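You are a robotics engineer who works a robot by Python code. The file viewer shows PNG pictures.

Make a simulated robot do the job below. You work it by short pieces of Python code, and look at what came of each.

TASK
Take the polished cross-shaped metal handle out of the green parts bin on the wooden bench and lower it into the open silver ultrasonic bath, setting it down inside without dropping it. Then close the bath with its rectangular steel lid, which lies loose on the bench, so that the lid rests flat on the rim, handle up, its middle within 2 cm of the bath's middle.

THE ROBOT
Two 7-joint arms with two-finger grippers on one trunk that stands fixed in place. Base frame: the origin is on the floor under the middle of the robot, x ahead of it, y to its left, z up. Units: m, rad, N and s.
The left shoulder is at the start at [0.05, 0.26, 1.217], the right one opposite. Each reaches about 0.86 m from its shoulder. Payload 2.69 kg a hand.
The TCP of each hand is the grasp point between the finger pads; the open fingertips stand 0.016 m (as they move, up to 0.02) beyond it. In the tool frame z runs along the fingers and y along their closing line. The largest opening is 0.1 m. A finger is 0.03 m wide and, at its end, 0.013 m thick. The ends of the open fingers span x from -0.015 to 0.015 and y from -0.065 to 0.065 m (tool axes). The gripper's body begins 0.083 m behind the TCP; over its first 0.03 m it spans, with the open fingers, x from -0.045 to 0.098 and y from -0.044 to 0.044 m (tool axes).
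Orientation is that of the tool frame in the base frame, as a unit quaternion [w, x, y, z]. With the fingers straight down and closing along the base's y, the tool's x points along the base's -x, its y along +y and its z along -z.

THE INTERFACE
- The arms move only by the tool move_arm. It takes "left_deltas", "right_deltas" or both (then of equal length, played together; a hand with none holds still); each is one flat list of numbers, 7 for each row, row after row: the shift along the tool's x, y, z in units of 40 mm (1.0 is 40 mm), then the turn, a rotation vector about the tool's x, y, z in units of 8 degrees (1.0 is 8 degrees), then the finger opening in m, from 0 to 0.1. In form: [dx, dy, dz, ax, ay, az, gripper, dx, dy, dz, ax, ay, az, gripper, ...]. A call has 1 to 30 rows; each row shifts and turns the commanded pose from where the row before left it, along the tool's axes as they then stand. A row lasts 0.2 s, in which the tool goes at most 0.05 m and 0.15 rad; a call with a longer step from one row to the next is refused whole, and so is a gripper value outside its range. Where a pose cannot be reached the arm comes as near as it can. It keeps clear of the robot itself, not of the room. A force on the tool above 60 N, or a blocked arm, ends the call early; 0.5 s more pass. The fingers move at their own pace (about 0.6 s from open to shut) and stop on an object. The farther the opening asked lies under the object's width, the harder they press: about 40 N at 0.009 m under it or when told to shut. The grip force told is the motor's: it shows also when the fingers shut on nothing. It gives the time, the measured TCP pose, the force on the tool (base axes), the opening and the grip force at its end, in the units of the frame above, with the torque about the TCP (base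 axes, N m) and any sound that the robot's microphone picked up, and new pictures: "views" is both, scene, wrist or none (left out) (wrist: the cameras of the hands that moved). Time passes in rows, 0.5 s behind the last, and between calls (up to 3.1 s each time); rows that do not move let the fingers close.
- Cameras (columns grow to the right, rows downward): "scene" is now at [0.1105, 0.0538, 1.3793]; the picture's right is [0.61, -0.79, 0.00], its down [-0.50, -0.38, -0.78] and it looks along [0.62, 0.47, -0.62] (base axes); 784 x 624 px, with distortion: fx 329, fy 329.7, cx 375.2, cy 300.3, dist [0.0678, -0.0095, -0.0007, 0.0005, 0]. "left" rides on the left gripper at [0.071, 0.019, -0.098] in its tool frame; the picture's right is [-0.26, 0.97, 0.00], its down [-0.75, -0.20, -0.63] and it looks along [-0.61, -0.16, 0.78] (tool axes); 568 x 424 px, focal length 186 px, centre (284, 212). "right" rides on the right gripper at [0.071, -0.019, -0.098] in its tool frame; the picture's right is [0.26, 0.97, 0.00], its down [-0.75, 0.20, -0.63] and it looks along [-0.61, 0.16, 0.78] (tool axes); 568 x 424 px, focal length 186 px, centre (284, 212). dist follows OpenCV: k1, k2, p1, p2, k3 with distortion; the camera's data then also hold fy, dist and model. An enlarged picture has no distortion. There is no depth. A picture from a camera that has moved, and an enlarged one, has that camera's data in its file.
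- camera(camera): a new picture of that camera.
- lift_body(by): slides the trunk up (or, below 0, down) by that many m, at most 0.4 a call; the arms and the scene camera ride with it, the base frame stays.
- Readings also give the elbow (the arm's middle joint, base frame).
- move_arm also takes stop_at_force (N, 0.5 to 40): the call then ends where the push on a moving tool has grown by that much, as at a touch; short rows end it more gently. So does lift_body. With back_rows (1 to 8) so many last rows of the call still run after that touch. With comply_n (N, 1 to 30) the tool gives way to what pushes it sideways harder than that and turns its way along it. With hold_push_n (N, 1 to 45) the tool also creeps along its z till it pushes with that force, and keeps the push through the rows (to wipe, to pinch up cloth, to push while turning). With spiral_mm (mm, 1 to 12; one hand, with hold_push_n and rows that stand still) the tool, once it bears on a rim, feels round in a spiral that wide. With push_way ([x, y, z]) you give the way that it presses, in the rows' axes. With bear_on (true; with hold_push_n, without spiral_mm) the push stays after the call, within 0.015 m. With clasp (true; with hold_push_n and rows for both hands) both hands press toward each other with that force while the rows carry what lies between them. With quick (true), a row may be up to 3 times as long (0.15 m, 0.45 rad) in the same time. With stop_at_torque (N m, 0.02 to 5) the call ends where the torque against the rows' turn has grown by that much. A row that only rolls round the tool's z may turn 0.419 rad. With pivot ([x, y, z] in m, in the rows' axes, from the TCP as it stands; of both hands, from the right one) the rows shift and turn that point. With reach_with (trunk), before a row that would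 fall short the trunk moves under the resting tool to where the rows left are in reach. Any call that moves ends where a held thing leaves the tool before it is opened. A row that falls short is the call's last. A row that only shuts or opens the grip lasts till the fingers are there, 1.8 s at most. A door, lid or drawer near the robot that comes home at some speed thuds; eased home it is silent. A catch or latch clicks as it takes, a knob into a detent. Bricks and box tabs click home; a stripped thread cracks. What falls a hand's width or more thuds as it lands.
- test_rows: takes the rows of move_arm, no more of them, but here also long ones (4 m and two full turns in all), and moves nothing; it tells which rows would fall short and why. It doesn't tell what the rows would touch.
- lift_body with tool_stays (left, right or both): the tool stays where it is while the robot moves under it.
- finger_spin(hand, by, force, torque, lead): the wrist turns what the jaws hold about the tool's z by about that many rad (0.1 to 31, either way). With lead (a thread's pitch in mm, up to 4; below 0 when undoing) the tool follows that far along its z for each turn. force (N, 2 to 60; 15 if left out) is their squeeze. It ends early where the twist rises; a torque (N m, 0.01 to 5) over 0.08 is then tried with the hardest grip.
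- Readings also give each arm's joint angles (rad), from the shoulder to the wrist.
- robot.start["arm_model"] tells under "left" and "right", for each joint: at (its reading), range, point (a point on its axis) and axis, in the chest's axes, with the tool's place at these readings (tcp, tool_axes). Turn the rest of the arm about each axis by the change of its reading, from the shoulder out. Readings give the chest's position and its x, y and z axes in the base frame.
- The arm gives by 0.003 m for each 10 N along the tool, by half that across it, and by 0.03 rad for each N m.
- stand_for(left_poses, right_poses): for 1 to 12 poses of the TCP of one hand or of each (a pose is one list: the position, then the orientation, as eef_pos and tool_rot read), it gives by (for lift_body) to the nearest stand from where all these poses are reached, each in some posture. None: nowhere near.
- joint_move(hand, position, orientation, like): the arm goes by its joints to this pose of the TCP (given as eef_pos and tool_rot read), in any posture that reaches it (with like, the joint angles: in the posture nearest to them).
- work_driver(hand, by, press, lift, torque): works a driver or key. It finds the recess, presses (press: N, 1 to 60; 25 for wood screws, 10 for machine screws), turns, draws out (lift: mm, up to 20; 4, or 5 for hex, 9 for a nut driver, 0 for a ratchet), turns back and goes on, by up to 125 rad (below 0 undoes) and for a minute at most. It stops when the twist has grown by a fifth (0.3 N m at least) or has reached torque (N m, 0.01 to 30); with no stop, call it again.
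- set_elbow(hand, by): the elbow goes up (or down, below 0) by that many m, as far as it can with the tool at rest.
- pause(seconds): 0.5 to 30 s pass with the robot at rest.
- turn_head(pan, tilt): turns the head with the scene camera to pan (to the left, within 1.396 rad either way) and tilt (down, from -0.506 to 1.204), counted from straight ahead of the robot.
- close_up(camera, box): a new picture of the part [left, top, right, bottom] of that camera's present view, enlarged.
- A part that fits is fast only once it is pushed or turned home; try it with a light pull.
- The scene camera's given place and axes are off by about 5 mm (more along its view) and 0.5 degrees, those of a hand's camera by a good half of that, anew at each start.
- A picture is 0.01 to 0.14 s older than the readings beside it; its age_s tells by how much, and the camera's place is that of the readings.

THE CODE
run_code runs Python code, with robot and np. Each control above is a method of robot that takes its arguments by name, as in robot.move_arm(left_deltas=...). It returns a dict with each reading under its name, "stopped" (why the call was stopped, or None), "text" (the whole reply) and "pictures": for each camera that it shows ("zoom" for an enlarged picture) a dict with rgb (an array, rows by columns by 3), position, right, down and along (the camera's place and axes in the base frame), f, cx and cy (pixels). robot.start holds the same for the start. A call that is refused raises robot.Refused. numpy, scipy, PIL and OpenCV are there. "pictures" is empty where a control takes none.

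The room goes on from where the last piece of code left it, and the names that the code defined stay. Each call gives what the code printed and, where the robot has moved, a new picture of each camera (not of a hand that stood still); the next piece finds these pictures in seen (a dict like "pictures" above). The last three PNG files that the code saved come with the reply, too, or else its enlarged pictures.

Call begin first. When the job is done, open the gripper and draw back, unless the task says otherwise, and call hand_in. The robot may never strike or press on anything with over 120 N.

Request:
begin()

```text
The code runs in /workdir/runs/start0.
clock: 0.0
left_eef_pos: [0.1834, 0.2474, 1.3737]
left_tool_rot: [0.0, 0.001, 1.0, -0.001]
left_contact_force: [0.1, 0.0, 0.6]
left_moment: [0.04, -0.02, -0.01]
left_finger_gap: 0.1004
left_finger_force: 0.0
left_joint angles: [0.204, 2.332, 0.876, 1.995, -0.321, 1.915, -2.162]
left_elbow: [0.0135, 0.4884, 1.4531]
right_eef_pos: [0.3037, 0.0551, 1.3822]
right_tool_rot: [0.001, 0.0, 1.0, 0.0]
right_contact_force: [0.6, 0.0, 0.0]
right_moment: [-0.02, 0.01, 0.03]
right_finger_gap: 0.0999
right_finger_force: 0.1
right_joint angles: [2.655, -0.003, -1.73, 1.26, -0.489, 1.768, -1.855]
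right_elbow: [0.2046, -0.2398, 1.5049]
trunk travel left (down, up): [-0.275, 0.048]
chest position: [0.0, 0.0009, 1.2164]
chest axes: [[1.0, 0.0, 0.0], [0.0, 1.0, 0.0], [0.0, 0.0, 1.0]]
head pan, tilt: [0.653, 0.672]
at 0 s; pictures: scene, right, left
```

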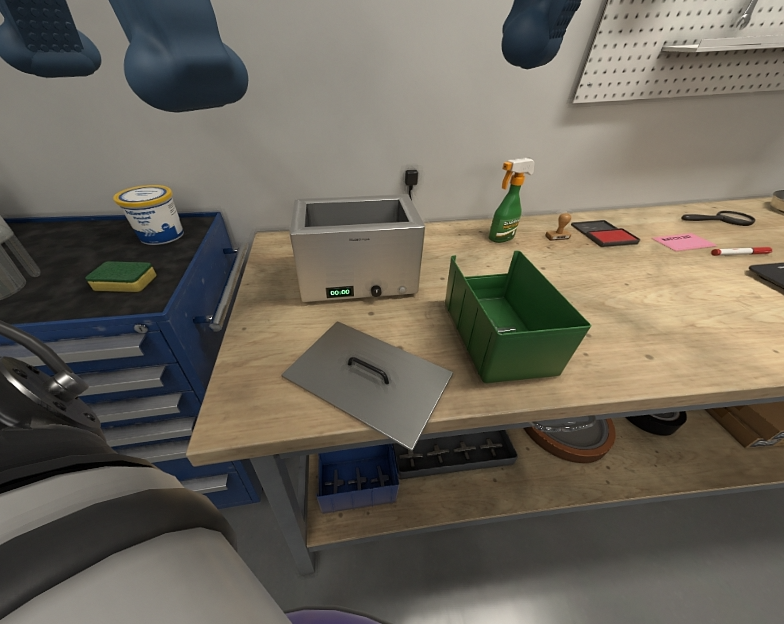

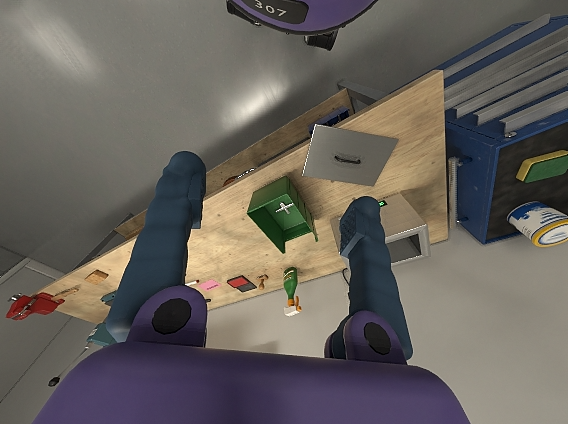

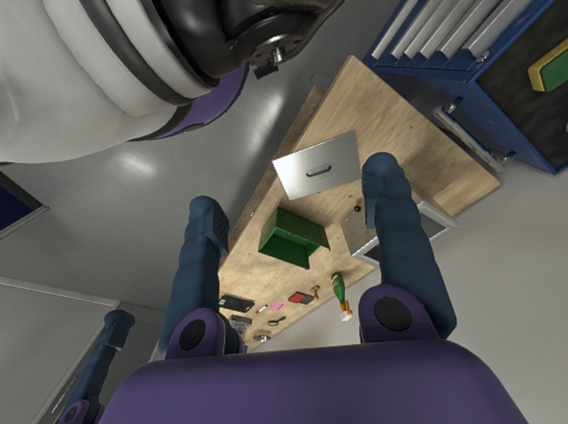

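```python
import numpy as np, cv2, json
from PIL import Image
print(robot.start.keys())
for k,v in robot.start['pictures'].items():
    print(k,{a:b for a,b in v.items() if a!='rgb'})
print(robot.start['arm_model'])
S0=robot.start['pictures']
r=robot.close_up(camera='scene',box=[260,170,620,470])
z1=r['pictures']['zoom']; print({a:b for a,b in z1.items() if a!='rgb'}, z1['rgb'].shape)
r=robot.close_up(camera='right',box=[230,110,440,280])
z2=r['pictures']['zoom']; print({a:b for a,b in z2.items() if a!='rgb'}, z2['rgb'].shape)
r=robot.close_up(camera='left',box=[240,110,470,290])
z3=r['pictures']['zoom']; print({a:b for a,b in z3.items() if a!='rgb'}, z3['rgb'].shape)
```

```text
dict_keys(['stopped', 'text', 'clock', 'left_eef_pos', 'left_tool_rot', 'left_contact_force', 'left_moment', 'left_finger_gap', 'left_finger_force', 'left_joint angles', 'left_elbow', 'right_eef_pos', 'right_tool_rot', 'right_contact_force', 'right_moment', 'right_finger_gap', 'right_finger_force', 'right_joint angles', 'right_elbow', 'trunk travel left (down, up)', 'chest position', 'chest axes', 'head pan, tilt', 'pictures', 'arm_model'])
scene {'position': array([0.1105, 0.0538, 1.3793]), 'right': array([ 0.6071, -0.7947,  0.    ]), 'down': array([-0.4952, -0.3783, -0.7821]), 'along': array([ 0.6215,  0.4748, -0.6231]), 'f': 329.0, 'cx': 375.2, 'cy': 300.3, 'fy': 329.7, 'dist': array([ 0.0678, -0.0095, -0.0007,  0.0005,  0.    ]), 'model': 'radial', 'age_s': 0.097}
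right {'position': array([0.231 , 0.037 , 1.4804]), 'right': array([-0.2584,  0.966 , -0.0018]), 'down': array([0.7491, 0.2016, 0.631 ]), 'along': array([ 0.6099,  0.1617, -0.7758]), 'f': 186.1, 'cx': 284.0, 'cy': 212.0, 'age_s': 0.101}
left {'position': array([0.1132, 0.2669, 1.4728]), 'right': array([2.584e-01, 9.660e-01, 6.000e-04]), 'down': array([ 0.7499, -0.201 ,  0.6303]), 'along': array([ 0.609 , -0.1623, -0.7764]), 'f': 186.1, 'cx': 284.0, 'cy': 212.0, 'age_s': 0.108}
{'left': {'at': [0.2042, 2.33176, 0.87685, 1.99474, -0.32166, 1.91463, -2.16281], 'range': [[-1.15192, 2.96706], [-0.40143, 2.56563], [-2.56563, 2.56563], [0.03491, 2.51327], [-2.86234, 2.86234], [-2.00713, 2.00713], [-3.00197, 3.00197]], 'point': [[0.05, 0.1914, 0.0], [0.05, 0.26, 0.0], [0.0362, 0.3317, 0.0669], [0.0141, 0.4884, 0.2363], [0.0696, 0.4172, 0.2887], [0.1839, 0.2473, 0.3621], [0.1839, 0.2472, 0.3071]], 'axis': [[0.0, -1.0, 0.0], [0.9792, 0.0, 0.2028], [0.1399, -0.7242, -0.6753], [0.8467, 0.4411, -0.2976], [-0.5255, 0.7811, -0.3372], [0.8297, 0.5582, 0.0], [-0.0001, 0.0001, 1.0]], 'slides': [False, False, False, False, False, False, False], 'tcp': [0.184, 0.2472, 0.1571], 'tool_axes': [[-1.0, -0.0001, -0.0001], [-0.0001, 1.0, -0.0001], [0.0001, -0.0001, -1.0]]}, 'right': {'at': [2.65552, -0.00367, -1.73032, 1.2596, -0.48904, 1.76854, -1.85494], 'range': [[-1.15192, 2.96706], [-0.40143, 2.56563], [-2.56563, 2.56563], [0.03491, 2.51327], [-2.86234, 2.86234], [-2.00713, 2.00713], [-3.00197, 3.00197]], 'point': [[0.05, -0.1914, 0.0], [0.05, -0.26, 0.0], [0.0963, -0.2596, 0.0875], [0.207, -0.239, 0.2902], [0.2432, -0.1486, 0.3277], [0.303, 0.0561, 0.3705], [0.303, 0.0561, 0.3155]], 'axis': [[0.0, -1.0, 0.0], [0.8841, 0.0, -0.4672], [0.4672, 0.0037, 0.8841], [-0.8732, 0.1589, 0.4608], [0.2751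, 0.941, 0.1969], [-0.9598, 0.2806, 0.0001], [0.0, 0.0005, -1.0]], 'slides': [False, False, False, False, False, False, False], 'tcp': [0.303, 0.0562, 0.1655], 'tool_axes': [[-1.0, 0.0003, 0.0], [0.0003, 1.0, 0.0005], [0.0, 0.0005, -1.0]]}}
{'position': array([0.1105, 0.0538, 1.3793]), 'right': array([ 0.6071, -0.7947,  0.    ]), 'down': array([-0.4952, -0.3783, -0.7821]), 'along': array([ 0.6215,  0.4748, -0.6231]), 'f': 703.2, 'cx': 261.0, 'cy': 274.1, 'age_s': 0.097} (630, 784, 3)
{'position': array([0.231 , 0.037 , 1.4804]), 'right': array([-0.2584,  0.966 , -0.0018]), 'down': array([0.7491, 0.2016, 0.631 ]), 'along': array([ 0.6099,  0.1617, -0.7758]), 'f': 464.2, 'cx': 156.8, 'cy': 254.4, 'age_s': 0.101} (424, 568, 3)
{'position': array([0.1132, 0.2669, 1.4728]), 'right': array([2.584e-01, 9.660e-01, 6.000e-04]), 'down': array([ 0.7499, -0.201 ,  0.6303]), 'along': array([ 0.609 , -0.1623, -0.7764]), 'f': 438.4, 'cx': 116.8, 'cy': 240.3, 'age_s': 0.108} (424, 568, 3)
at 0 s; pictures: 002_zoom.png, 003_zoom.png, 004_zoom.png
```

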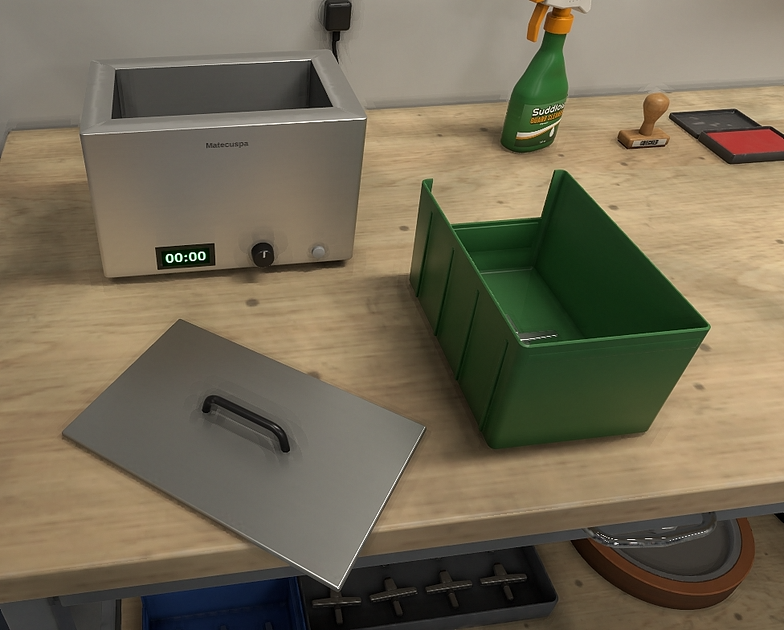

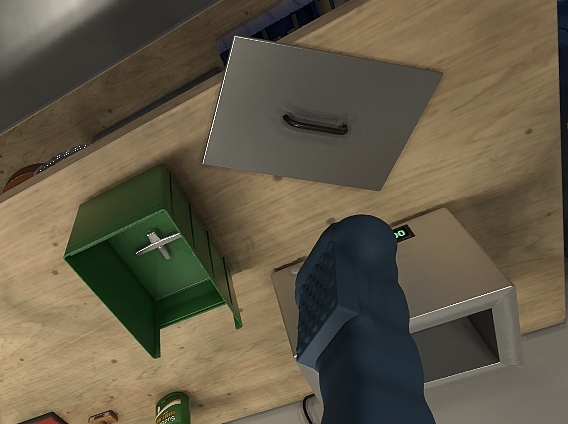

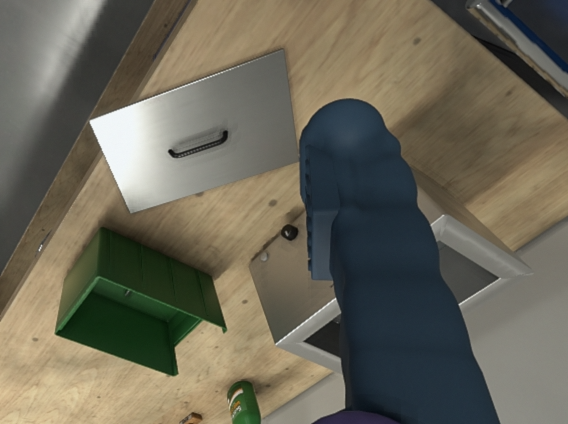

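```python
from scipy.spatial.transform import Rotation as Rot
np.set_printoptions(precision=4,suppress=True)
def ray(p,u,v):
    if 'dist' in p and p.get('dist') is not None:
        K=np.array([[p['f'],0,p['cx']],[0,p.get('fy',p['f']),p['cy']],[0,0,1.]])
        x,y=cv2.undistortPoints(np.array([[[u,v]]],float),K,np.array(p['dist'],float))[0,0]
    else:
        x=(u-p['cx'])/p['f']; y=(v-p['cy'])/p['f']
    d=np.array(p['along'])+x*np.array(p['right'])+y*np.array(p['down'])
    return np.array(p['position']),d/np.linalg.norm(d)
def tri(*obs):
    A=np.zeros((3,3));b=np.zeros(3);rs=[]
    for p,u,v in obs:
        o,d=ray(p,u,v);M=np.eye(3)-np.outer(d,d);A+=M;b+=M@o;rs.append((o,M))
    X=np.linalg.solve(A,b)
    return X,np.array([np.linalg.norm(M@(X-o)) for o,M in rs])
def onz(p,u,v,z):
    o,d=ray(p,u,v);return o+d*(z-o[2])/d[2]
def proj(p,X):
    q=np.array(X)-p['position'];x=q@p['right']/(q@p['along']);y=q@p['down']/(q@p['along'])
    if 'dist' in p and p.get('dist') is not None:
        k1,k2,p1,p2,k3=p['dist'];r2=x*x+y*y;s=1+k1*r2+k2*r2*r2+k3*r2**3
        x,y=x*s+2*p1*x*y+p2*(r2+2*x*x),y*s+p1*(r2+2*y*y)+2*p2*x*y
    return np.array([p['cx']+p['f']*x,p['cy']+p.get('fy',p['f'])*y])
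print('lid near',tri((z1,339,588),(z2,235,37),(z3,90,121)))
print('lid right',tri((z1,426,428),(z2,202,163),(z3,131,212)))
print('lid far',tri((z1,180,319),(z2,380,190),(z3,298,162)))
print('lid left',tri((z1,62,434),(z2,443,73),(z3,284,49)))
print('handle foot1',tri((z1,285,450),(z2,286,117),(z3,172,153)))
print('handle foot2',tri((z1,206,411),(z2,344,128),(z3,224,133)))
print('bin top near left',tri((z1,523,346),(z2,164,209),(z3,99,277)))
print('bin top near right',tri((z1,710,326),(z2,65,257),(z3,56,332)))
print('bin top far right',tri((z1,562,171),(z2,156,357),(z3,175,375)))
print('bin top far left',tri((z1,427,180),(z2,239,328),(z3,225,331)))
print('bath FL',tri((z1,80,134),(z2,514,286),(z3,443,215)))
print('bath FR',tri((z1,366,118),(z3,275,345)))
print('bath BL',tri((z1,92,60),(z2,523,365),(z3,534,273)))
```

```text
lid near (array([0.3507, 0.1643, 0.8864]), array([0.0028, 0.0003, 0.003 ]))
lid right (array([0.5224, 0.1817, 0.882 ]), array([0.0015, 0.0012, 0.0018]))
lid far (array([0.4906, 0.4456, 0.8918]), array([0.0033, 0.0011, 0.0026]))
lid left (array([0.322 , 0.4312, 0.8863]), array([0.0039, 0.0007, 0.0033]))
handle foot1 (array([0.4274, 0.2666, 0.8863]), array([0.0041, 0.0013, 0.0052]))
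handle foot2 (array([0.4167, 0.3455, 0.8901]), array([0.0045, 0.002 , 0.0027]))
bin top near left (array([0.5334, 0.127 , 1.0081]), array([0.0017, 0.0022, 0.0032]))
bin top near right (array([0.6419, 0.0207, 1.0058]), array([0.0013, 0.0018, 0.0011]))
bin top far right (array([0.8078, 0.1908, 1.0082]), array([0.0019, 0.0019, 0.0012]))
bin top far left (array([0.7054, 0.2925, 1.0098]), array([0.003 , 0.0019, 0.0012]))
bath FL (array([0.4855, 0.5484, 1.0721]), array([0.0044, 0.0025, 0.002 ]))
bath FR (array([0.6763, 0.3558, 1.0714]), array([0.0014, 0.0014]))
bath BL (array([0.6126, 0.6749, 1.0715]), array([0.0031, 0.0025, 0.0014]))
at 0 s; pictures: none, as the robot has not moved
```

```python
def q2R(q): return Rot.from_quat([q[1],q[2],q[3],q[0]]).as_matrix()
def R2q(R):
    x,y,z,w=Rot.from_matrix(R).as_quat(); return [float(w),float(x),float(y),float(z)]
def Rdown(xang_deg,tilt_deg=0,tilt_dir_deg=0):
    # tool z down, tool x at heading xang; then fingers lean by tilt toward heading tilt_dir
    a=np.radians(xang_deg);x=np.array([np.cos(a),np.sin(a),0]);z=np.array([0,0,-1.]);y=np.cross(z,x)
    R=np.c_[x,y,z]
    t=np.radians(tilt_dir_deg);ax=np.cross(z,[np.cos(t),np.sin(t),0])
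    return Rot.from_rotvec(ax*np.radians(tilt_deg)).as_matrix()@R
ST=dict(robot.start)
def upd(r):
    for k,v in r.items():
        if k not in('pictures','text'): ST[k]=v
    return r
def pose(h): return np.array(ST[h+'_eef_pos'],float),q2R(ST[h+'_tool_rot'])
def mkrows(p0,R0,wps,step=0.03,astep=0.1):
    rows=[];p=p0.copy();R=R0.copy()
    for (p1,R1,g) in wps:
        p1=np.array(p1,float)
        rv=Rot.from_matrix(R.T@R1).as_rotvec()
        n=max(1,int(np.ceil(np.linalg.norm(p1-p)/step)),int(np.ceil(np.linalg.norm(rv)/astep)))
        dp=(p1-p)/n;dR=Rot.from_rotvec(rv/n).as_matrix()
        for i in range(n):
            rows.append(list(R.T@dp/0.04)+list(np.degrees(rv/n)/8)+[g])
            p=p+dp;R=R@dR
    return rows
def flat(rows): return [float(x) for r in rows for x in r]
def show(r,h):
    print('stop:',r.get('stopped'),'| pos',r[h+'_eef_pos'],'rot',r[h+'_tool_rot'],'F',r[h+'_contact_force'],'M',r[h+'_moment'],'gap',r[h+'_finger_gap'],'gf',r[h+'_finger_force'],'q',r[h+'_joint angles'],'elbow',r[h+'_elbow'],'chest',r['chest position'])
def test(h,wps,**k):
    p,R=pose(h);rows=mkrows(p,R,wps,**k)
    if len(rows)>30: rows=mkrows(p,R,wps,step=0.1,astep=0.3)
    r=robot.test_rows(**{h+'_deltas':flat(rows)});print(len(rows),r['text']);return r
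def go(h,wps,step=0.03,astep=0.1,views='none',**k):
    p,R=pose(h);rows=mkrows(p,R,wps,step,astep)
    for i in range(0,len(rows),30):
        r=upd(robot.move_arm(**{h+'_deltas':flat(rows[i:i+30])},views=views if i+30>=len(rows) else 'none',**k))
        if r.get('stopped'): break
    show(r,h);return r
def sf(h,poses):
    r=robot.stand_for(**{h+'_poses':[list(map(float,p))+R2q(R) for p,R in poses]});return r
print('cross',tri((z2,157,244),(z1,520,335)), onz(z2,157,244,0.895))
for name,p in [('bin',[0.63,0.14,0.9]),('bathtop',[0.645,0.515,1.13]),('bath',[0.645,0.515,0.96]),('lid',[0.42,0.305,0.91])]:
    for xa in (135,225,45,-45):
        for tl in (0,15):
            r=sf('left',[(p,Rdown(xa,tl,np.degrees(np.arctan2(p[1]-.26,p[0]-.05))))])
            print(name,xa,tl,r['text'][:200])
```

```text
cross (array([0.6672, 0.1552, 0.8996]), array([0.0023, 0.0023])) [0.6705 0.1538 0.895 ]
bin 135 0 by: -0.1
bin 135 15 by: -0.1
bin 225 0 by: -0.1
bin 225 15 by: -0.1
bin 45 0 by: -0.1
bin 45 15 by: -0.1
bin -45 0 by: -0.1
bin -45 15 by: -0.1
bathtop 135 0 by: None
bathtop 135 15 by: 0.0
bathtop 225 0 by: None
bathtop 225 15 by: 0.0
bathtop 45 0 by: None
bathtop 45 15 by: 0.0
bathtop -45 0 by: None
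bathtop -45 15 by: 0.0
bath 135 0 by: None
bath 135 15 by: 0.0
bath 225 0 by: None
bath 225 15 by: 0.0
bath 45 0 by: None
bath 45 15 by: 0.0
bath -45 0 by: None
bath -45 15 by: 0.0
lid 135 0 by: 0.0
lid 135 15 by: 0.0
lid 225 0 by: 0.0
lid 225 15 by: 0.0
lid 45 0 by: 0.0
lid 45 15 by: 0.0
lid -45 0 by: 0.0
lid -45 15 by: 0.0
at 0 s; pictures: scene
```

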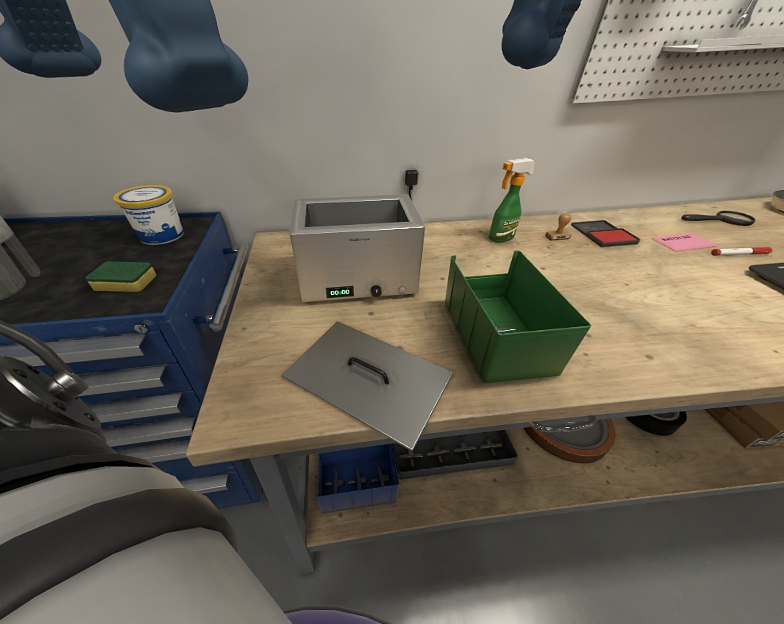

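```python
AM=robot.start['arm_model']
def fk(h,q,chest=None,allpts=False):
    m=AM[h];T=np.eye(4);pts=[]
    for i in range(7):
        ax=np.array(m['axis'][i]);ax=ax/np.linalg.norm(ax);pt=np.array(m['point'][i])
        pts.append(T[:3,:3]@pt+T[:3,3])
        R=Rot.from_rotvec(ax*(q[i]-m['at'][i])).as_matrix();Ti=np.eye(4);Ti[:3,:3]=R;Ti[:3,3]=pt-R@pt
        T=T@Ti
    c=np.array(ST['chest position'] if chest is None else chest)
    p=T[:3,:3]@np.array(m['tcp'])+T[:3,3]+c;R=T[:3,:3]@np.array(m['tool_axes']).T
    if allpts: return p,R,np.array(pts)+c
    return p,R
from scipy.optimize import least_squares
def ik(h,p,R,q0,chest=None,w=0.003):
    rg=np.array(AM[h]['range'])
    def f(q):
        pp,RR=fk(h,q,chest);return np.r_[pp-p,0.3*Rot.from_matrix(RR@R.T).as_rotvec(),w*(q-q0)]
    q0=np.clip(np.array(q0,float),rg[:,0]+1e-3,rg[:,1]-1e-3)
    s=least_squares(f,q0,bounds=(rg[:,0],rg[:,1]));return s.x,np.linalg.norm(s.fun[:3]),np.linalg.norm(s.fun[3:6])/0.3
# max wrist reach
q=np.array(AM['left']['at'])
for e in (0.035,0.1,0.2,0.3,0.4,0.5,0.7):
    q[3]=e;p,R,P=fk('left',q,allpts=True);print(e,np.linalg.norm(P[5]-P[1]))
for tl in (0,3,5,7,10):
    for z in (0.94,1.0,1.11):
        p=[0.645,0.515,z]
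        print(tl,z,sf('left',[(p,Rdown(135,tl,23))])['text'],end=' | ')
    print()
test('right',[([0.50,0.02,1.25],Rdown(215,0,0),0.1)])
```

```text
0.035 0.6505714957052564
0.1 0.651156594782844
0.2 0.6507141797824758
0.3 0.64864570245852
0.4 0.6449563366209239
0.5 0.6396553104698194
0.7 0.6242753147476005
0 0.94 by: None | 0 1.0 by: None | 0 1.11 by: None | 
3 0.94 by: None | 3 1.0 by: None | 3 1.11 by: None | 
5 0.94 by: None | 5 1.0 by: None | 5 1.11 by: None | 
7 0.94 by: None | 7 1.0 by: None | 7 1.11 by: None | 
10 0.94 by: 0.0 | 10 1.0 by: 0.0 | 10 1.11 by: None | 
8 every row is in reach
at 0 s; pictures: scene
```

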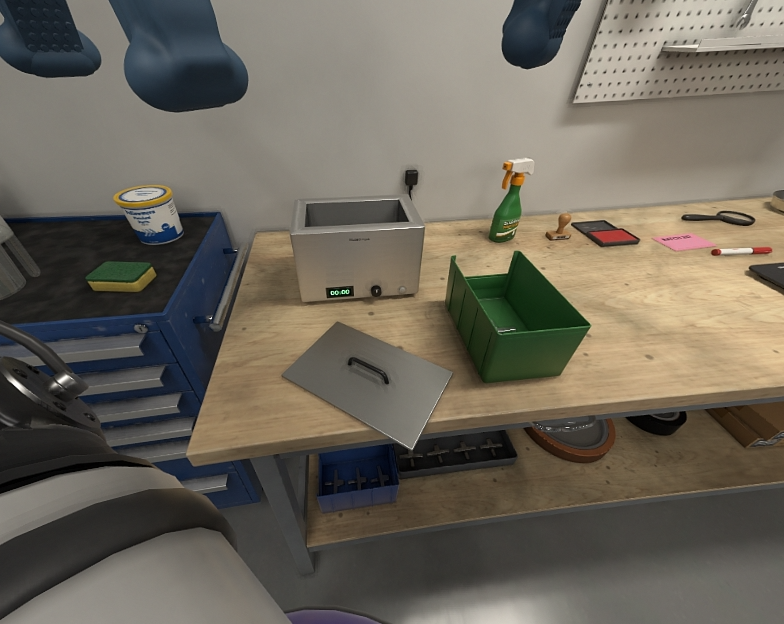

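```python
r=go('right',[([0.53,0.04,1.2],Rdown(215,15,35),0.1)],views='both')
P1=r['pictures']
```

```text
stop: None | pos [0.5301, 0.0408, 1.1989] rot [0.122, -0.297, 0.946, 0.039] F [0.5, -0.3, 0.1] M [0.0, -0.03, 0.02] gap 0.0999 gf 0.0 q [2.185, 0.073, -1.904, 1.285, -1.026, 1.288, -2.642] elbow [0.3234, -0.2648, 1.4023] chest [-0.0003, 0.001, 1.2163]
at 3 s; pictures: scene, right
```

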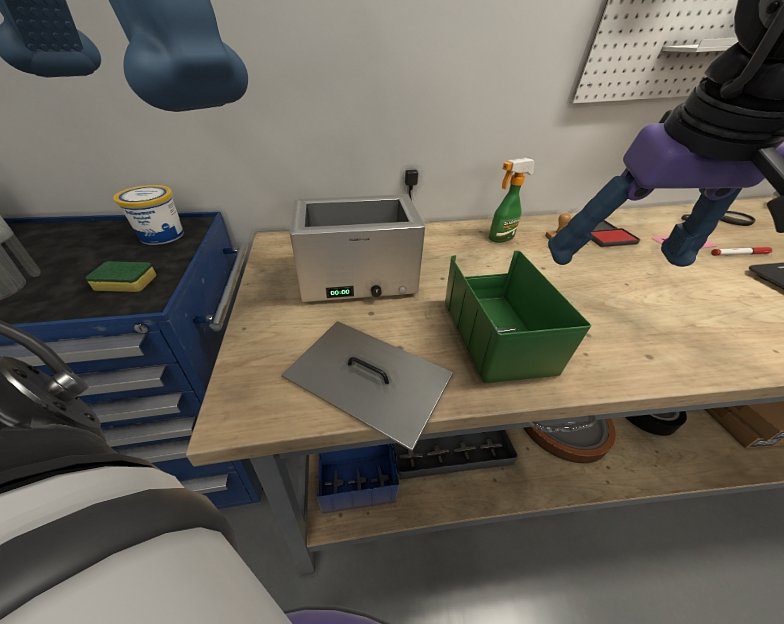

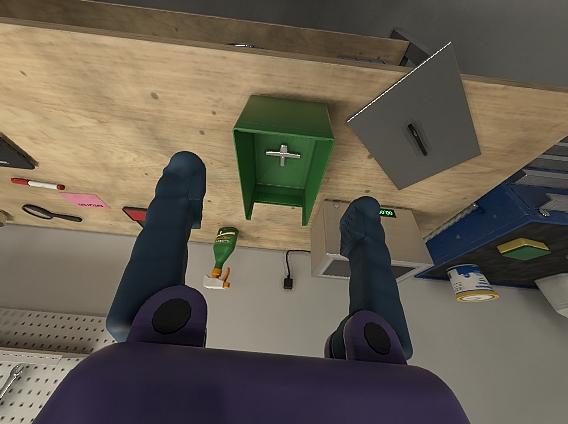

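```python
z4=robot.close_up(camera='right',box=[215,85,355,235])['pictures']['zoom']
z5=robot.close_up(camera='right',box=[250,130,316,180])['pictures']['zoom']
z6=robot.close_up(camera='right',box=[335,30,495,200])['pictures']['zoom']
```

```text
at 3 s; pictures: 057_zoom.png, 058_zoom.png, 059_zoom.png
```

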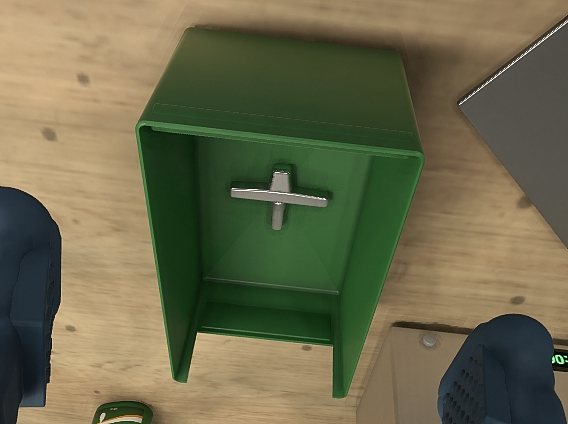

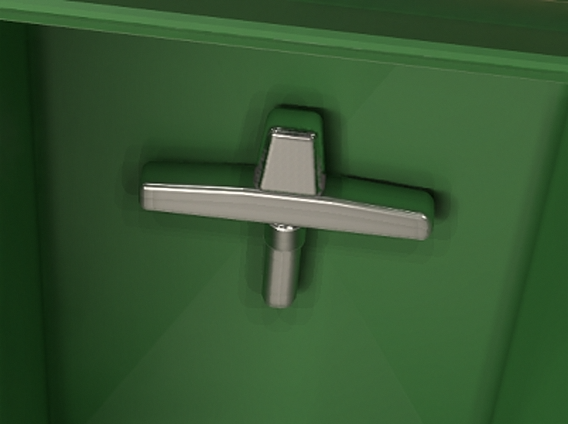

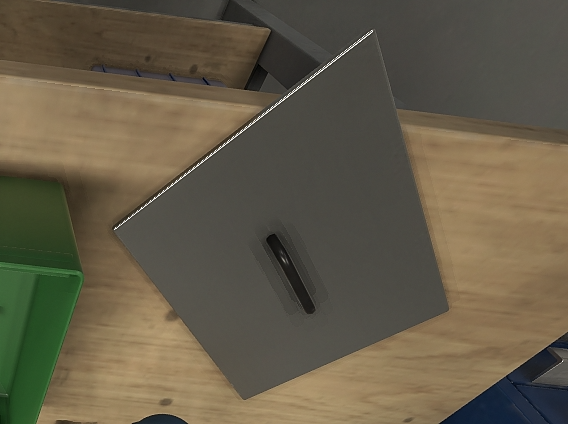

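```python
for n,(u,v) in dict(barL=(142,197),barR=(432,226),hubtip=(293,130),hubL=(258,188),hubR=(322,194),stemtip=(279,305),stembase=(286,228),mid=(289,208)).items():
    print(n,onz(z5,u,v,0.897))
print('bin',tri((z1,523,346),(z2,164,209),(z4,424,153)),tri((z1,710,326),(z2,65,257),(z4,136,124)),tri((z1,562,171),(z2,156,357),(z4,178,380)),tri((z1,427,180),(z2,239,328),(z4,342,397)),sep='\n')
print('lid',tri((z1,339,588),(z2,235,37),(z6,373,30)),tri((z1,426,428),(z2,202,163),(z6,113,230)),tri((z1,180,319),(z2,380,190),(z6,245,400)),tri((z1,62,434),(z2,443,73),(z6,449,309)),sep='\n')
q0=np.array(ST['left_joint angles'])
def follow(h,q,p0,R0,p1,R1,n=12,chest=None):
    rv=Rot.from_matrix(R0.T@R1).as_rotvec()
    for t in np.linspace(0,1,n+1)[1:]:
        q,e,ea=ik(h,p0+(np.array(p1)-p0)*t,R0@Rot.from_rotvec(rv*t).as_matrix(),q,chest,w=0.01)
    q,e,ea=ik(h,np.array(p1),R1,q,chest,w=0.001)
    return q,e,ea
p0,R0=pose('left')
for xa in (225,180,135,90,45):
    q,e,ea=follow('left',q0,p0,R0,[0.55,0.3,1.2],Rdown(xa,10,10));print(xa,q,e,ea,fk('left',q,allpts=True)[2][3])
```

```text
barL [0.6918 0.1365 0.897 ]
barR [0.633  0.1949 0.897 ]
hubtip [0.644  0.1469 0.897 ]
hubL [0.6638 0.1547 0.897 ]
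hubR [0.6509 0.1673 0.897 ]
stemtip [0.6862 0.1895 0.897 ]
stembase [0.6663 0.1697 0.897 ]
mid [0.6612 0.1651 0.897 ]
bin
(array([0.5192, 0.1248, 1.0225]), array([0.0028, 0.0034, 0.002 ]))
(array([0.6275, 0.0215, 1.0187]), array([0.001 , 0.0017, 0.0012]))
(array([0.7888, 0.1874, 1.0209]), array([0.003 , 0.0034, 0.0022]))
(array([0.6849, 0.2846, 1.0258]), array([0.0044, 0.0051, 0.0025]))
lid
(array([0.343 , 0.1617, 0.9048]), array([0.004 , 0.0039, 0.0029]))
(array([0.5091, 0.1784, 0.902 ]), array([0.0036, 0.0037, 0.0036]))
(array([0.4823, 0.4379, 0.9051]), array([0.0044, 0.0038, 0.0038]))
(array([0.3162, 0.4214, 0.9034]), array([0.0051, 0.0042, 0.0041]))
225 [-0.6203  2.5646  0.6418  1.5047 -0.9043  1.2795 -1.8416] 4.224737363677468e-08 1.261793527183597e-07 [0.2273 0.431  1.4374]
180 [-0.6444  2.5389  0.691   1.5048 -0.945   1.3063 -2.6061] 1.0197426237614717e-08 4.5776495103299686e-08 [0.2296 0.4376 1.4302]
135 [-1.1519  2.3226  1.5262  1.6455 -1.465   1.7139 -3.002 ] 0.029496670455781044 0.11634264486832037 [0.2692 0.4885 1.313 ]
90 [-0.4676  2.5656  0.4365  2.1959 -1.7801  0.7446 -3.002 ] 0.10692226177300505 0.5378441579431696 [0.1927 0.4336 1.4593]
45 [-0.3598  2.5656 -0.099   1.829  -2.8623 -0.5348 -3.002 ] 0.07998032896823604 0.6129068385882056 [0.1653 0.4424 1.4674]
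at 3 s; pictures: none, as the robot has not moved
```

```python
test('right',[([0.55,-0.2,1.2],Rdown(205,15,35),0.1)])
r=go('right',[([0.55,-0.2,1.2],Rdown(205,15,35),0.1)],views='wrist')
P2=r['pictures']
z7=robot.close_up(camera='right',box=[290,90,480,240])['pictures']['zoom']
test('left',[([0.45,0.36,1.3],Rdown(225,10,25),0.1),([0.60,0.47,1.2],Rdown(250,18,25),0.1)])
```

```text
9 every row is in reach
stop: None | pos [0.5492, -0.1985, 1.1998] rot [0.123, -0.217, 0.967, 0.051] F [1.0, -0.4, -0.6] M [-0.01, 0.0, 0.02] gap 0.0999 gf 0.1 q [2.255, 0.653, -2.016, 1.559, -1.091, 1.325, -2.787] elbow [0.2689, -0.4462, 1.3832] chest [0.0001, 0.0009, 1.2164]
18 every row is in reach
at 5 s; pictures: scene, right, 062_zoom.png
```

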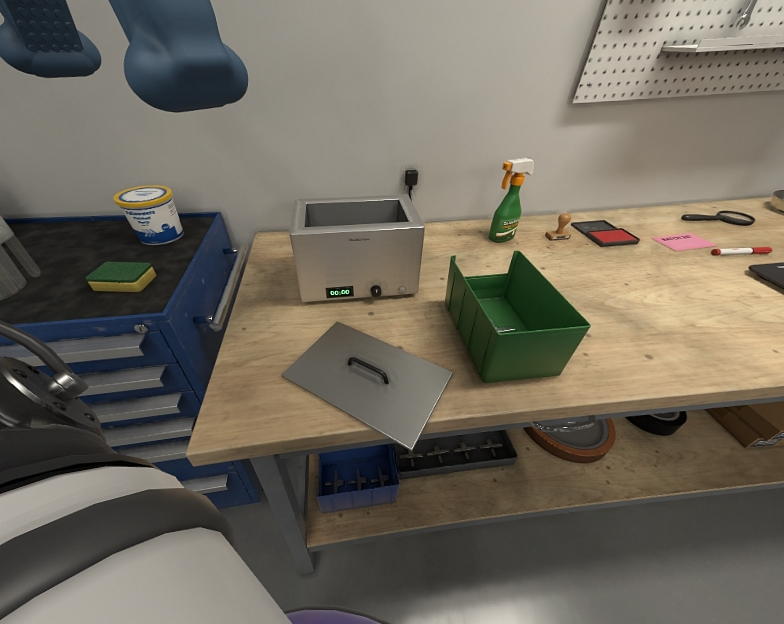

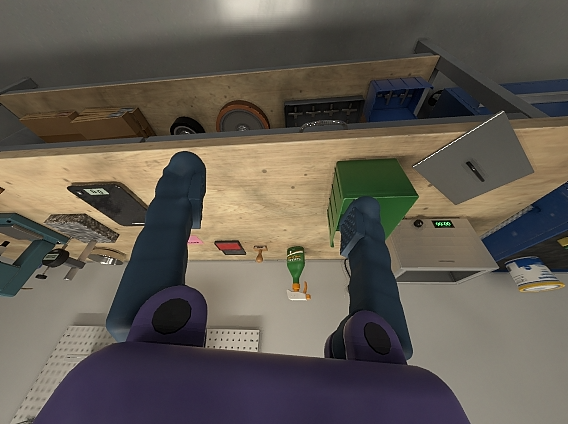

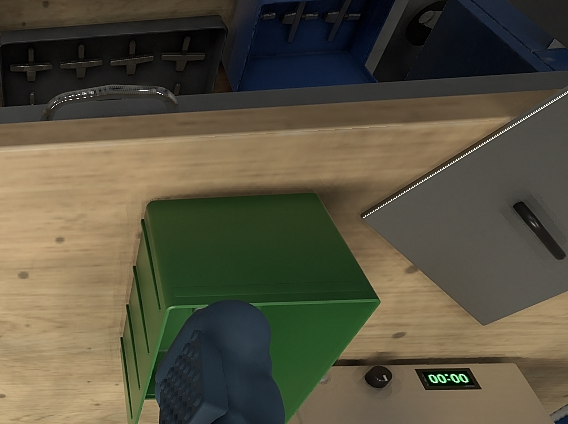

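```python
z8=robot.close_up(camera='right',box=[380,90,560,300])['pictures']['zoom']
r=go('left',[([0.45,0.36,1.27],Rdown(225,10,25),0.1)],views='both')
P3=r['pictures']
z9=robot.close_up(camera='left',box=[180,10,420,190])['pictures']['zoom']
```

```text
stop: None | pos [0.4507, 0.3606, 1.2718] rot [0.085, -0.381, 0.921, 0.005] F [0.1, -1.0, -0.5] M [-0.03, 0.02, 0.01] gap 0.1004 gf 0.0 q [-0.264, 2.377, 0.546, 1.705, -0.923, 1.499, -1.871] elbow [0.129, 0.4814, 1.4499] chest [-0.0001, 0.0008, 1.2161]
at 7 s; pictures: scene, left, 065_zoom.png, 067_zoom.png
```

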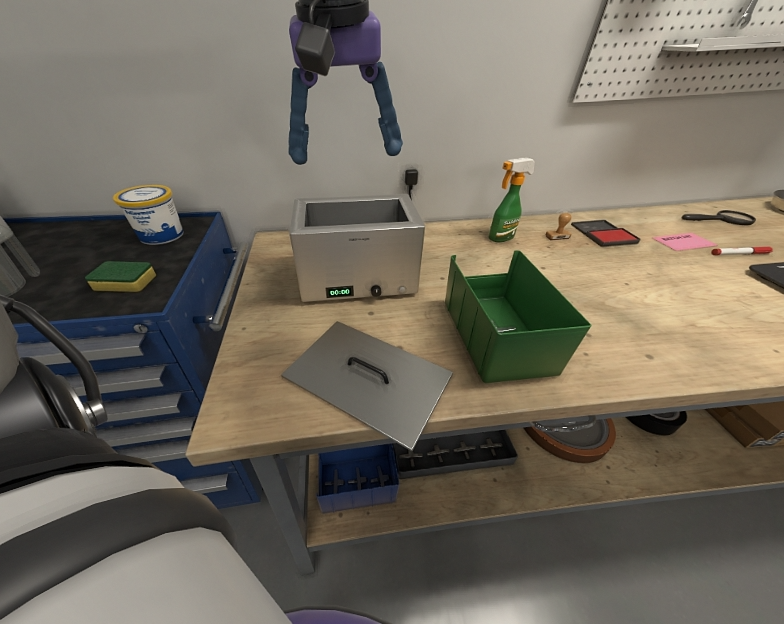

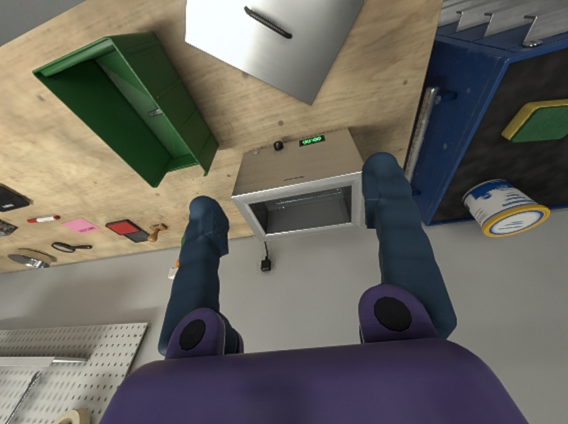

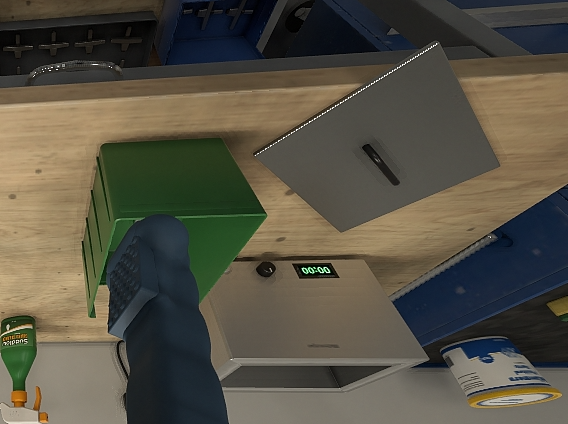

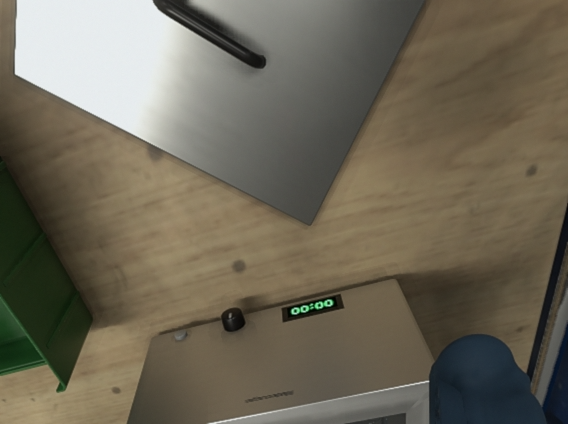

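```python
z10=robot.close_up(camera='left',box=[220,130,390,250])['pictures']['zoom']
test('left',[([0.64,0.52,1.22],Rdown(235,18,25),0.1)])
r=go('left',[([0.64,0.52,1.22],Rdown(235,18,25),0.1)],views='both')
P4=r['pictures']
z11=robot.close_up(camera='left',box=[140,10,460,230])['pictures']['zoom']
```

```text
9 every row is in reach
stop: None | pos [0.6401, 0.5199, 1.2215] rot [0.157, -0.456, 0.876, -0.007] F [-0.2, -0.4, -0.6] M [0.01, -0.04, 0.03] gap 0.1004 gf 0.0 q [-0.871, 2.487, 0.639, 0.805, -0.995, 1.354, -2.257] elbow [0.268, 0.4514, 1.3776] chest [0.0002, 0.0011, 1.2161]
at 10 s; pictures: scene, left, 069_zoom.png, 072_zoom.png
```

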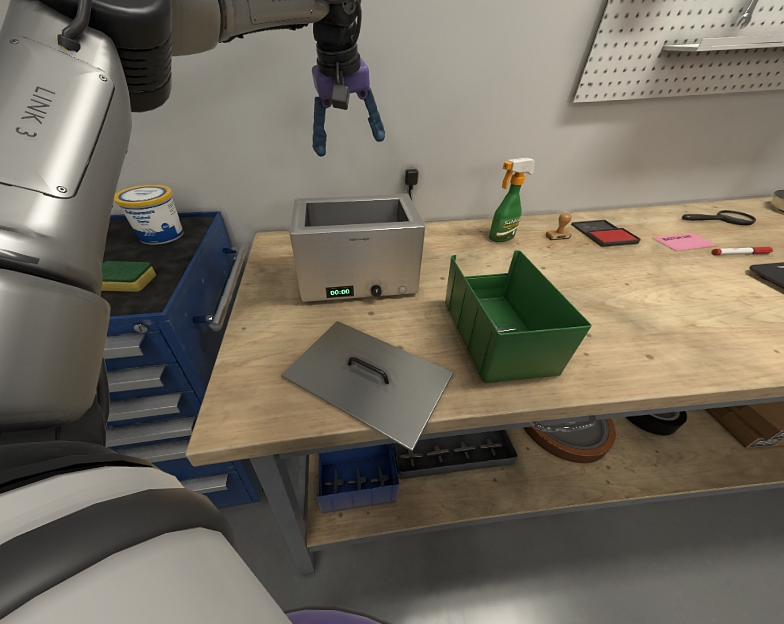

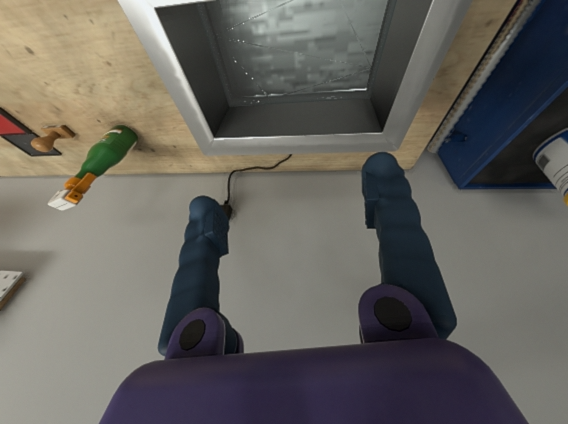

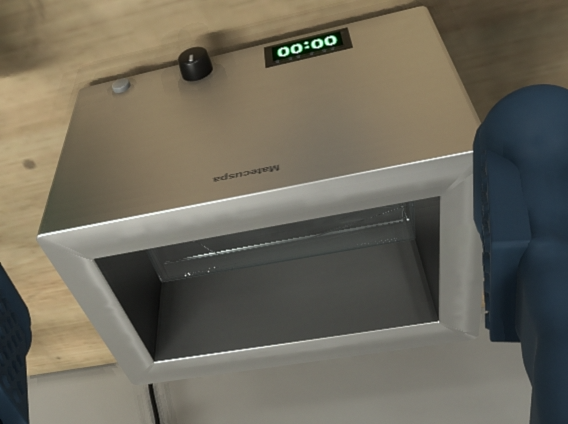

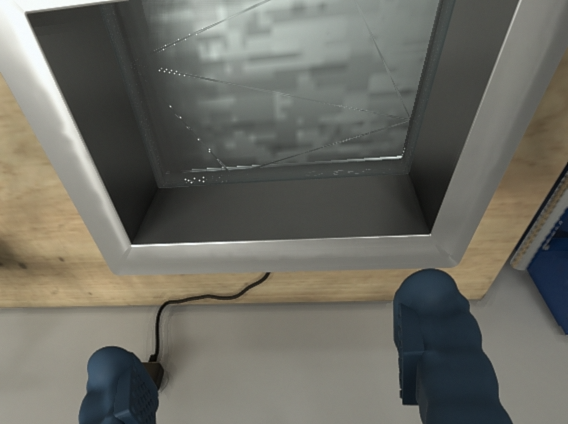

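```python
W=[([0.62,0.48,1.24],Rdown(315,8,45),0.1)]
test('left',W)
r=go('left',W,views='both')
P5=r['pictures']
z12=robot.close_up(camera='left',box=[130,20,450,260])['pictures']['zoom']
```

```text
14 every row is in reach
stop: None | pos [0.6193, 0.4804, 1.2392] rot [-0.067, 0.923, -0.379, 0.028] F [0.0, 0.4, -0.5] M [0.01, 0.02, 0.0] gap 0.1004 gf 0.1 q [-0.937, 2.566, 0.794, 0.681, -1.049, 1.639, -0.841] elbow [0.2875, 0.426, 1.3751] chest [0.0, 0.0009, 1.2169]
at 13 s; pictures: scene, left, 076_zoom.png
```

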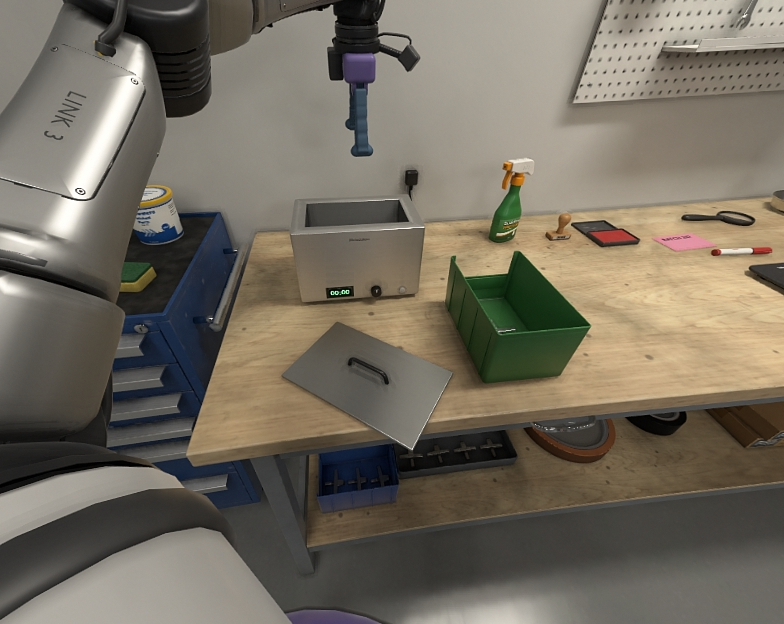

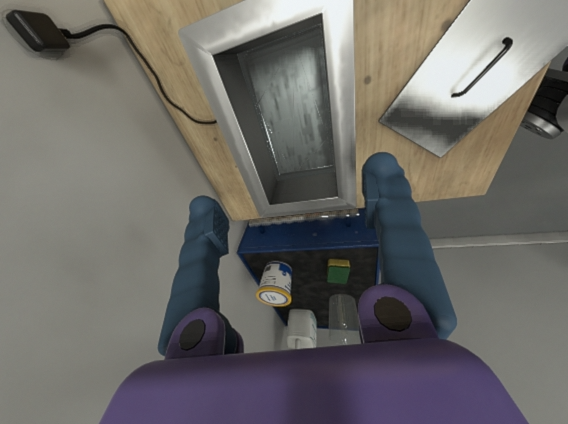

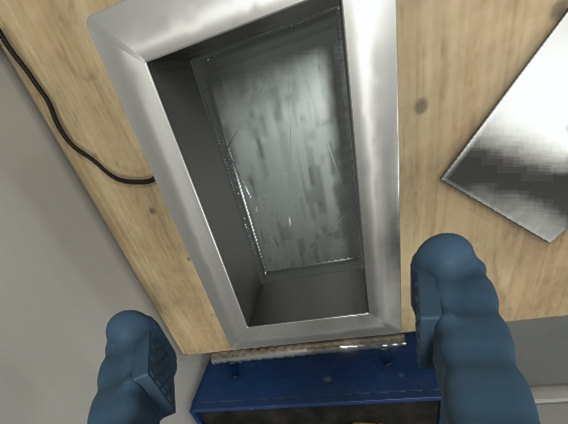

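```python
for p in (z1,): p['cam']='scene'
for p in (z2,z4,z5,z6,z7,z8): p['cam']='right'
for p in (z3,z9,z10,z11,z12,P4['left'],P5['left'],P3['left']): p['cam']='left'
L3,L4,L5=P3['left'],P4['left'],P5['left']
OBS={
'inBR':[(z10,155,362),(z11,132,244),(z12,147,62),(z1,311,60)],
'inBL':[(z10,439,321),(z11,431,234),(z12,247,326),(z1,116,69)],
'inFL':[(z10,440,196),(z12,369,314),(z1,111,117)],
'inFR':[(z10,95,258),(L5,323,13),(L4,155,7),(z1,334,107)],
'flBR':[(z10,162,282),(z11,159,187),(z12,191,59)],
'flBL':[(z10,413,238),(z11,408,174),(z12,260,284)],
'outFR':[(z10,38,236),(z1,366,118),(z3,275,345),(z8,232,359)],
'outFL':[(z1,80,134),(z2,514,286),(z3,443,215),(z8,429,360),(z12,401,333)],
'lidN':[(z1,339,588),(z2,235,37),(z6,373,30),(z3,90,121),(z8,438,42)],
'lidR':[(z1,426,428),(z2,202,163),(z6,113,230),(z3,131,212),(z8,254,155),(z7,361,217),(z9,15,74)],
'lidF':[(z1,180,319),(z2,380,190),(z6,245,400),(z3,298,162),(z8,342,232),(z7,483,325),(z9,311,225),(z12,441,179)],
'lidL':[(z1,62,434),(z2,443,73),(z6,449,309),(z3,284,49),(z8,500,165),(z12,550,242)],
'binNL':[(z1,523,346),(z2,164,209),(z4,424,153),(z3,99,277),(z7,380,301),(z8,267,214),(L3,108,37)],
'binNR':[(z1,710,326),(z2,65,257),(z4,136,124),(z3,56,332),(L3,33,72)],
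'binFR':[(z1,562,171),(z2,156,357),(z4,178,380),(z3,175,375),(L3,155,187)],
'binFL':[(z1,427,180),(z2,239,328),(z4,342,397),(z3,225,331),(z9,61,390)],
'knot':[(z1,252,302),(z9,238,266),(z12,420,105),(z8,282,239)],
}
CAMS=['scene','left','right']
CE={c:np.zeros(6) for c in CAMS}
def corr(p,e=None):
    e=CE[p['cam']] if e is None else e
    B=np.c_[p['right'],p['down'],p['along']];B2=B@Rot.from_rotvec(e[:3]).as_matrix()
    d=dict(p);d['right'],d['down'],d['along']=B2.T;d['position']=p['position']+B@e[3:];return d
def ba(OBS):
    names=list(OBS);X0=np.array([tri(*OBS[n])[0] for n in names])
    sig=np.array([[.006]*3+[.004,.004,.007],[.004]*3+[.0025,.0025,.004],[.004]*3+[.0025,.0025,.004]])
    def f(x):
        E=x[:18].reshape(3,6);X=x[18:].reshape(-1,3);res=list((E/sig).ravel())
        for n,Xi in zip(names,X):
            for p,u,v in OBS[n]:
                pc=corr(p,E[CAMS.index(p['cam'])]);s=max(1.0,p['f']/300)*1.2
                res+=list((proj(pc,Xi)-[u,v])/s)
        return np.array(res)
    s=least_squares(f,np.r_[np.zeros(18),X0.ravel()],loss='soft_l1')
    for i,c in enumerate(CAMS): CE[c]=s.x[6*i:6*i+6];print(c,CE[c])
    X=dict(zip(names,s.x[18:].reshape(-1,3)))
    for n in names: print(n,X[n],[round(float(np.linalg.norm(proj(corr(p),X[n])-[u,v])),1) for p,u,v in OBS[n]])
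    return X
X=ba(OBS)
```

```text
scene [ 0.0032  0.0014  0.0018  0.0009 -0.0029  0.004 ]
left [ 0.0011 -0.0022  0.0044 -0.004  -0.0004 -0.0002]
right [ 0.0006  0.007  -0.0031 -0.0003 -0.0007  0.0033]
inBR [0.7471 0.4685 1.0842] [2.5, 0.7, 0.3, 0.7]
inBL [0.6007 0.6205 1.0821] [3.7, 0.8, 0.8, 1.3]
inFL [0.5153 0.5383 1.0839] [0.4, 0.2, 0.4]
inFR [0.6628 0.386  1.0838] [2.2, 0.3, 0.0, 1.9]
flBR [0.7472 0.4684 1.0018] [2.2, 0.4, 0.6]
flBL [0.6014 0.6204 0.9994] [1.0, 0.8, 0.8]
outFR [0.6641 0.3495 1.0813] [1.4, 0.5, 1.6, 0.2]
outFL [0.4778 0.5371 1.0829] [1.6, 1.2, 2.3, 1.2, 1.5]
lidN [0.3436 0.1627 0.9072] [0.2, 2.0, 0.8, 0.7, 0.7]
lidR [0.5087 0.1802 0.9053] [1.1, 1.4, 1.0, 1.6, 0.3, 0.4, 0.6]
lidF [0.481  0.4365 0.9091] [0.2, 1.1, 1.0, 1.1, 0.5, 1.3, 2.3, 0.3]
lidL [0.3163 0.4198 0.9076] [0.9, 1.8, 1.1, 0.9, 0.1, 0.4]
binNL [0.5188 0.1263 1.0253] [1.1, 0.9, 2.4, 0.4, 1.6, 0.3, 0.8]
binNR [0.6223 0.0238 1.0245] [1.2, 0.7, 0.9, 2.4, 0.3]
binFR [0.7829 0.1887 1.0243] [1.0, 0.5, 0.7, 1.1, 0.7]
binFL [0.683  0.2861 1.0275] [0.2, 1.7, 2.5, 1.0, 2.3]
knot [0.5501 0.3981 0.9042] [0.7, 0.7, 0.7, 1.6]
at 13 s; pictures: none, as the robot has not moved
```

```python
W=[([0.61,0.25,1.2],Rdown(0,5,0),0.1),([0.64,0.15,1.1],Rdown(45,0,0),0.1)]
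t=test('left',W)
if 'every row' in t['text']:
    r=go('left',W,views='both')
    P6=r['pictures'];P6['left']['cam']='left'
    uv=proj(corr(P6['left']),[0.648,0.16,0.915]);print(uv)
    z13=robot.close_up(camera='left',box=[int(uv[0]-60),max(0,int(uv[1]-45)),int(uv[0]+60),int(uv[1]+45)])['pictures']['zoom'];z13['cam']='left'
```

```text
16 left hand would fall short: row 7, 8, 9, 10, 11, 12, 13, 14, 15, 16 (row 7: joint 1, 2 at its end (1 is at the shoulder); short by 0.018 m and 0.052 rad; another posture of the arm reaches the last pose; with reach_with the robot looks for a place from which the rows are in reach)
at 13 s; pictures: scene
```

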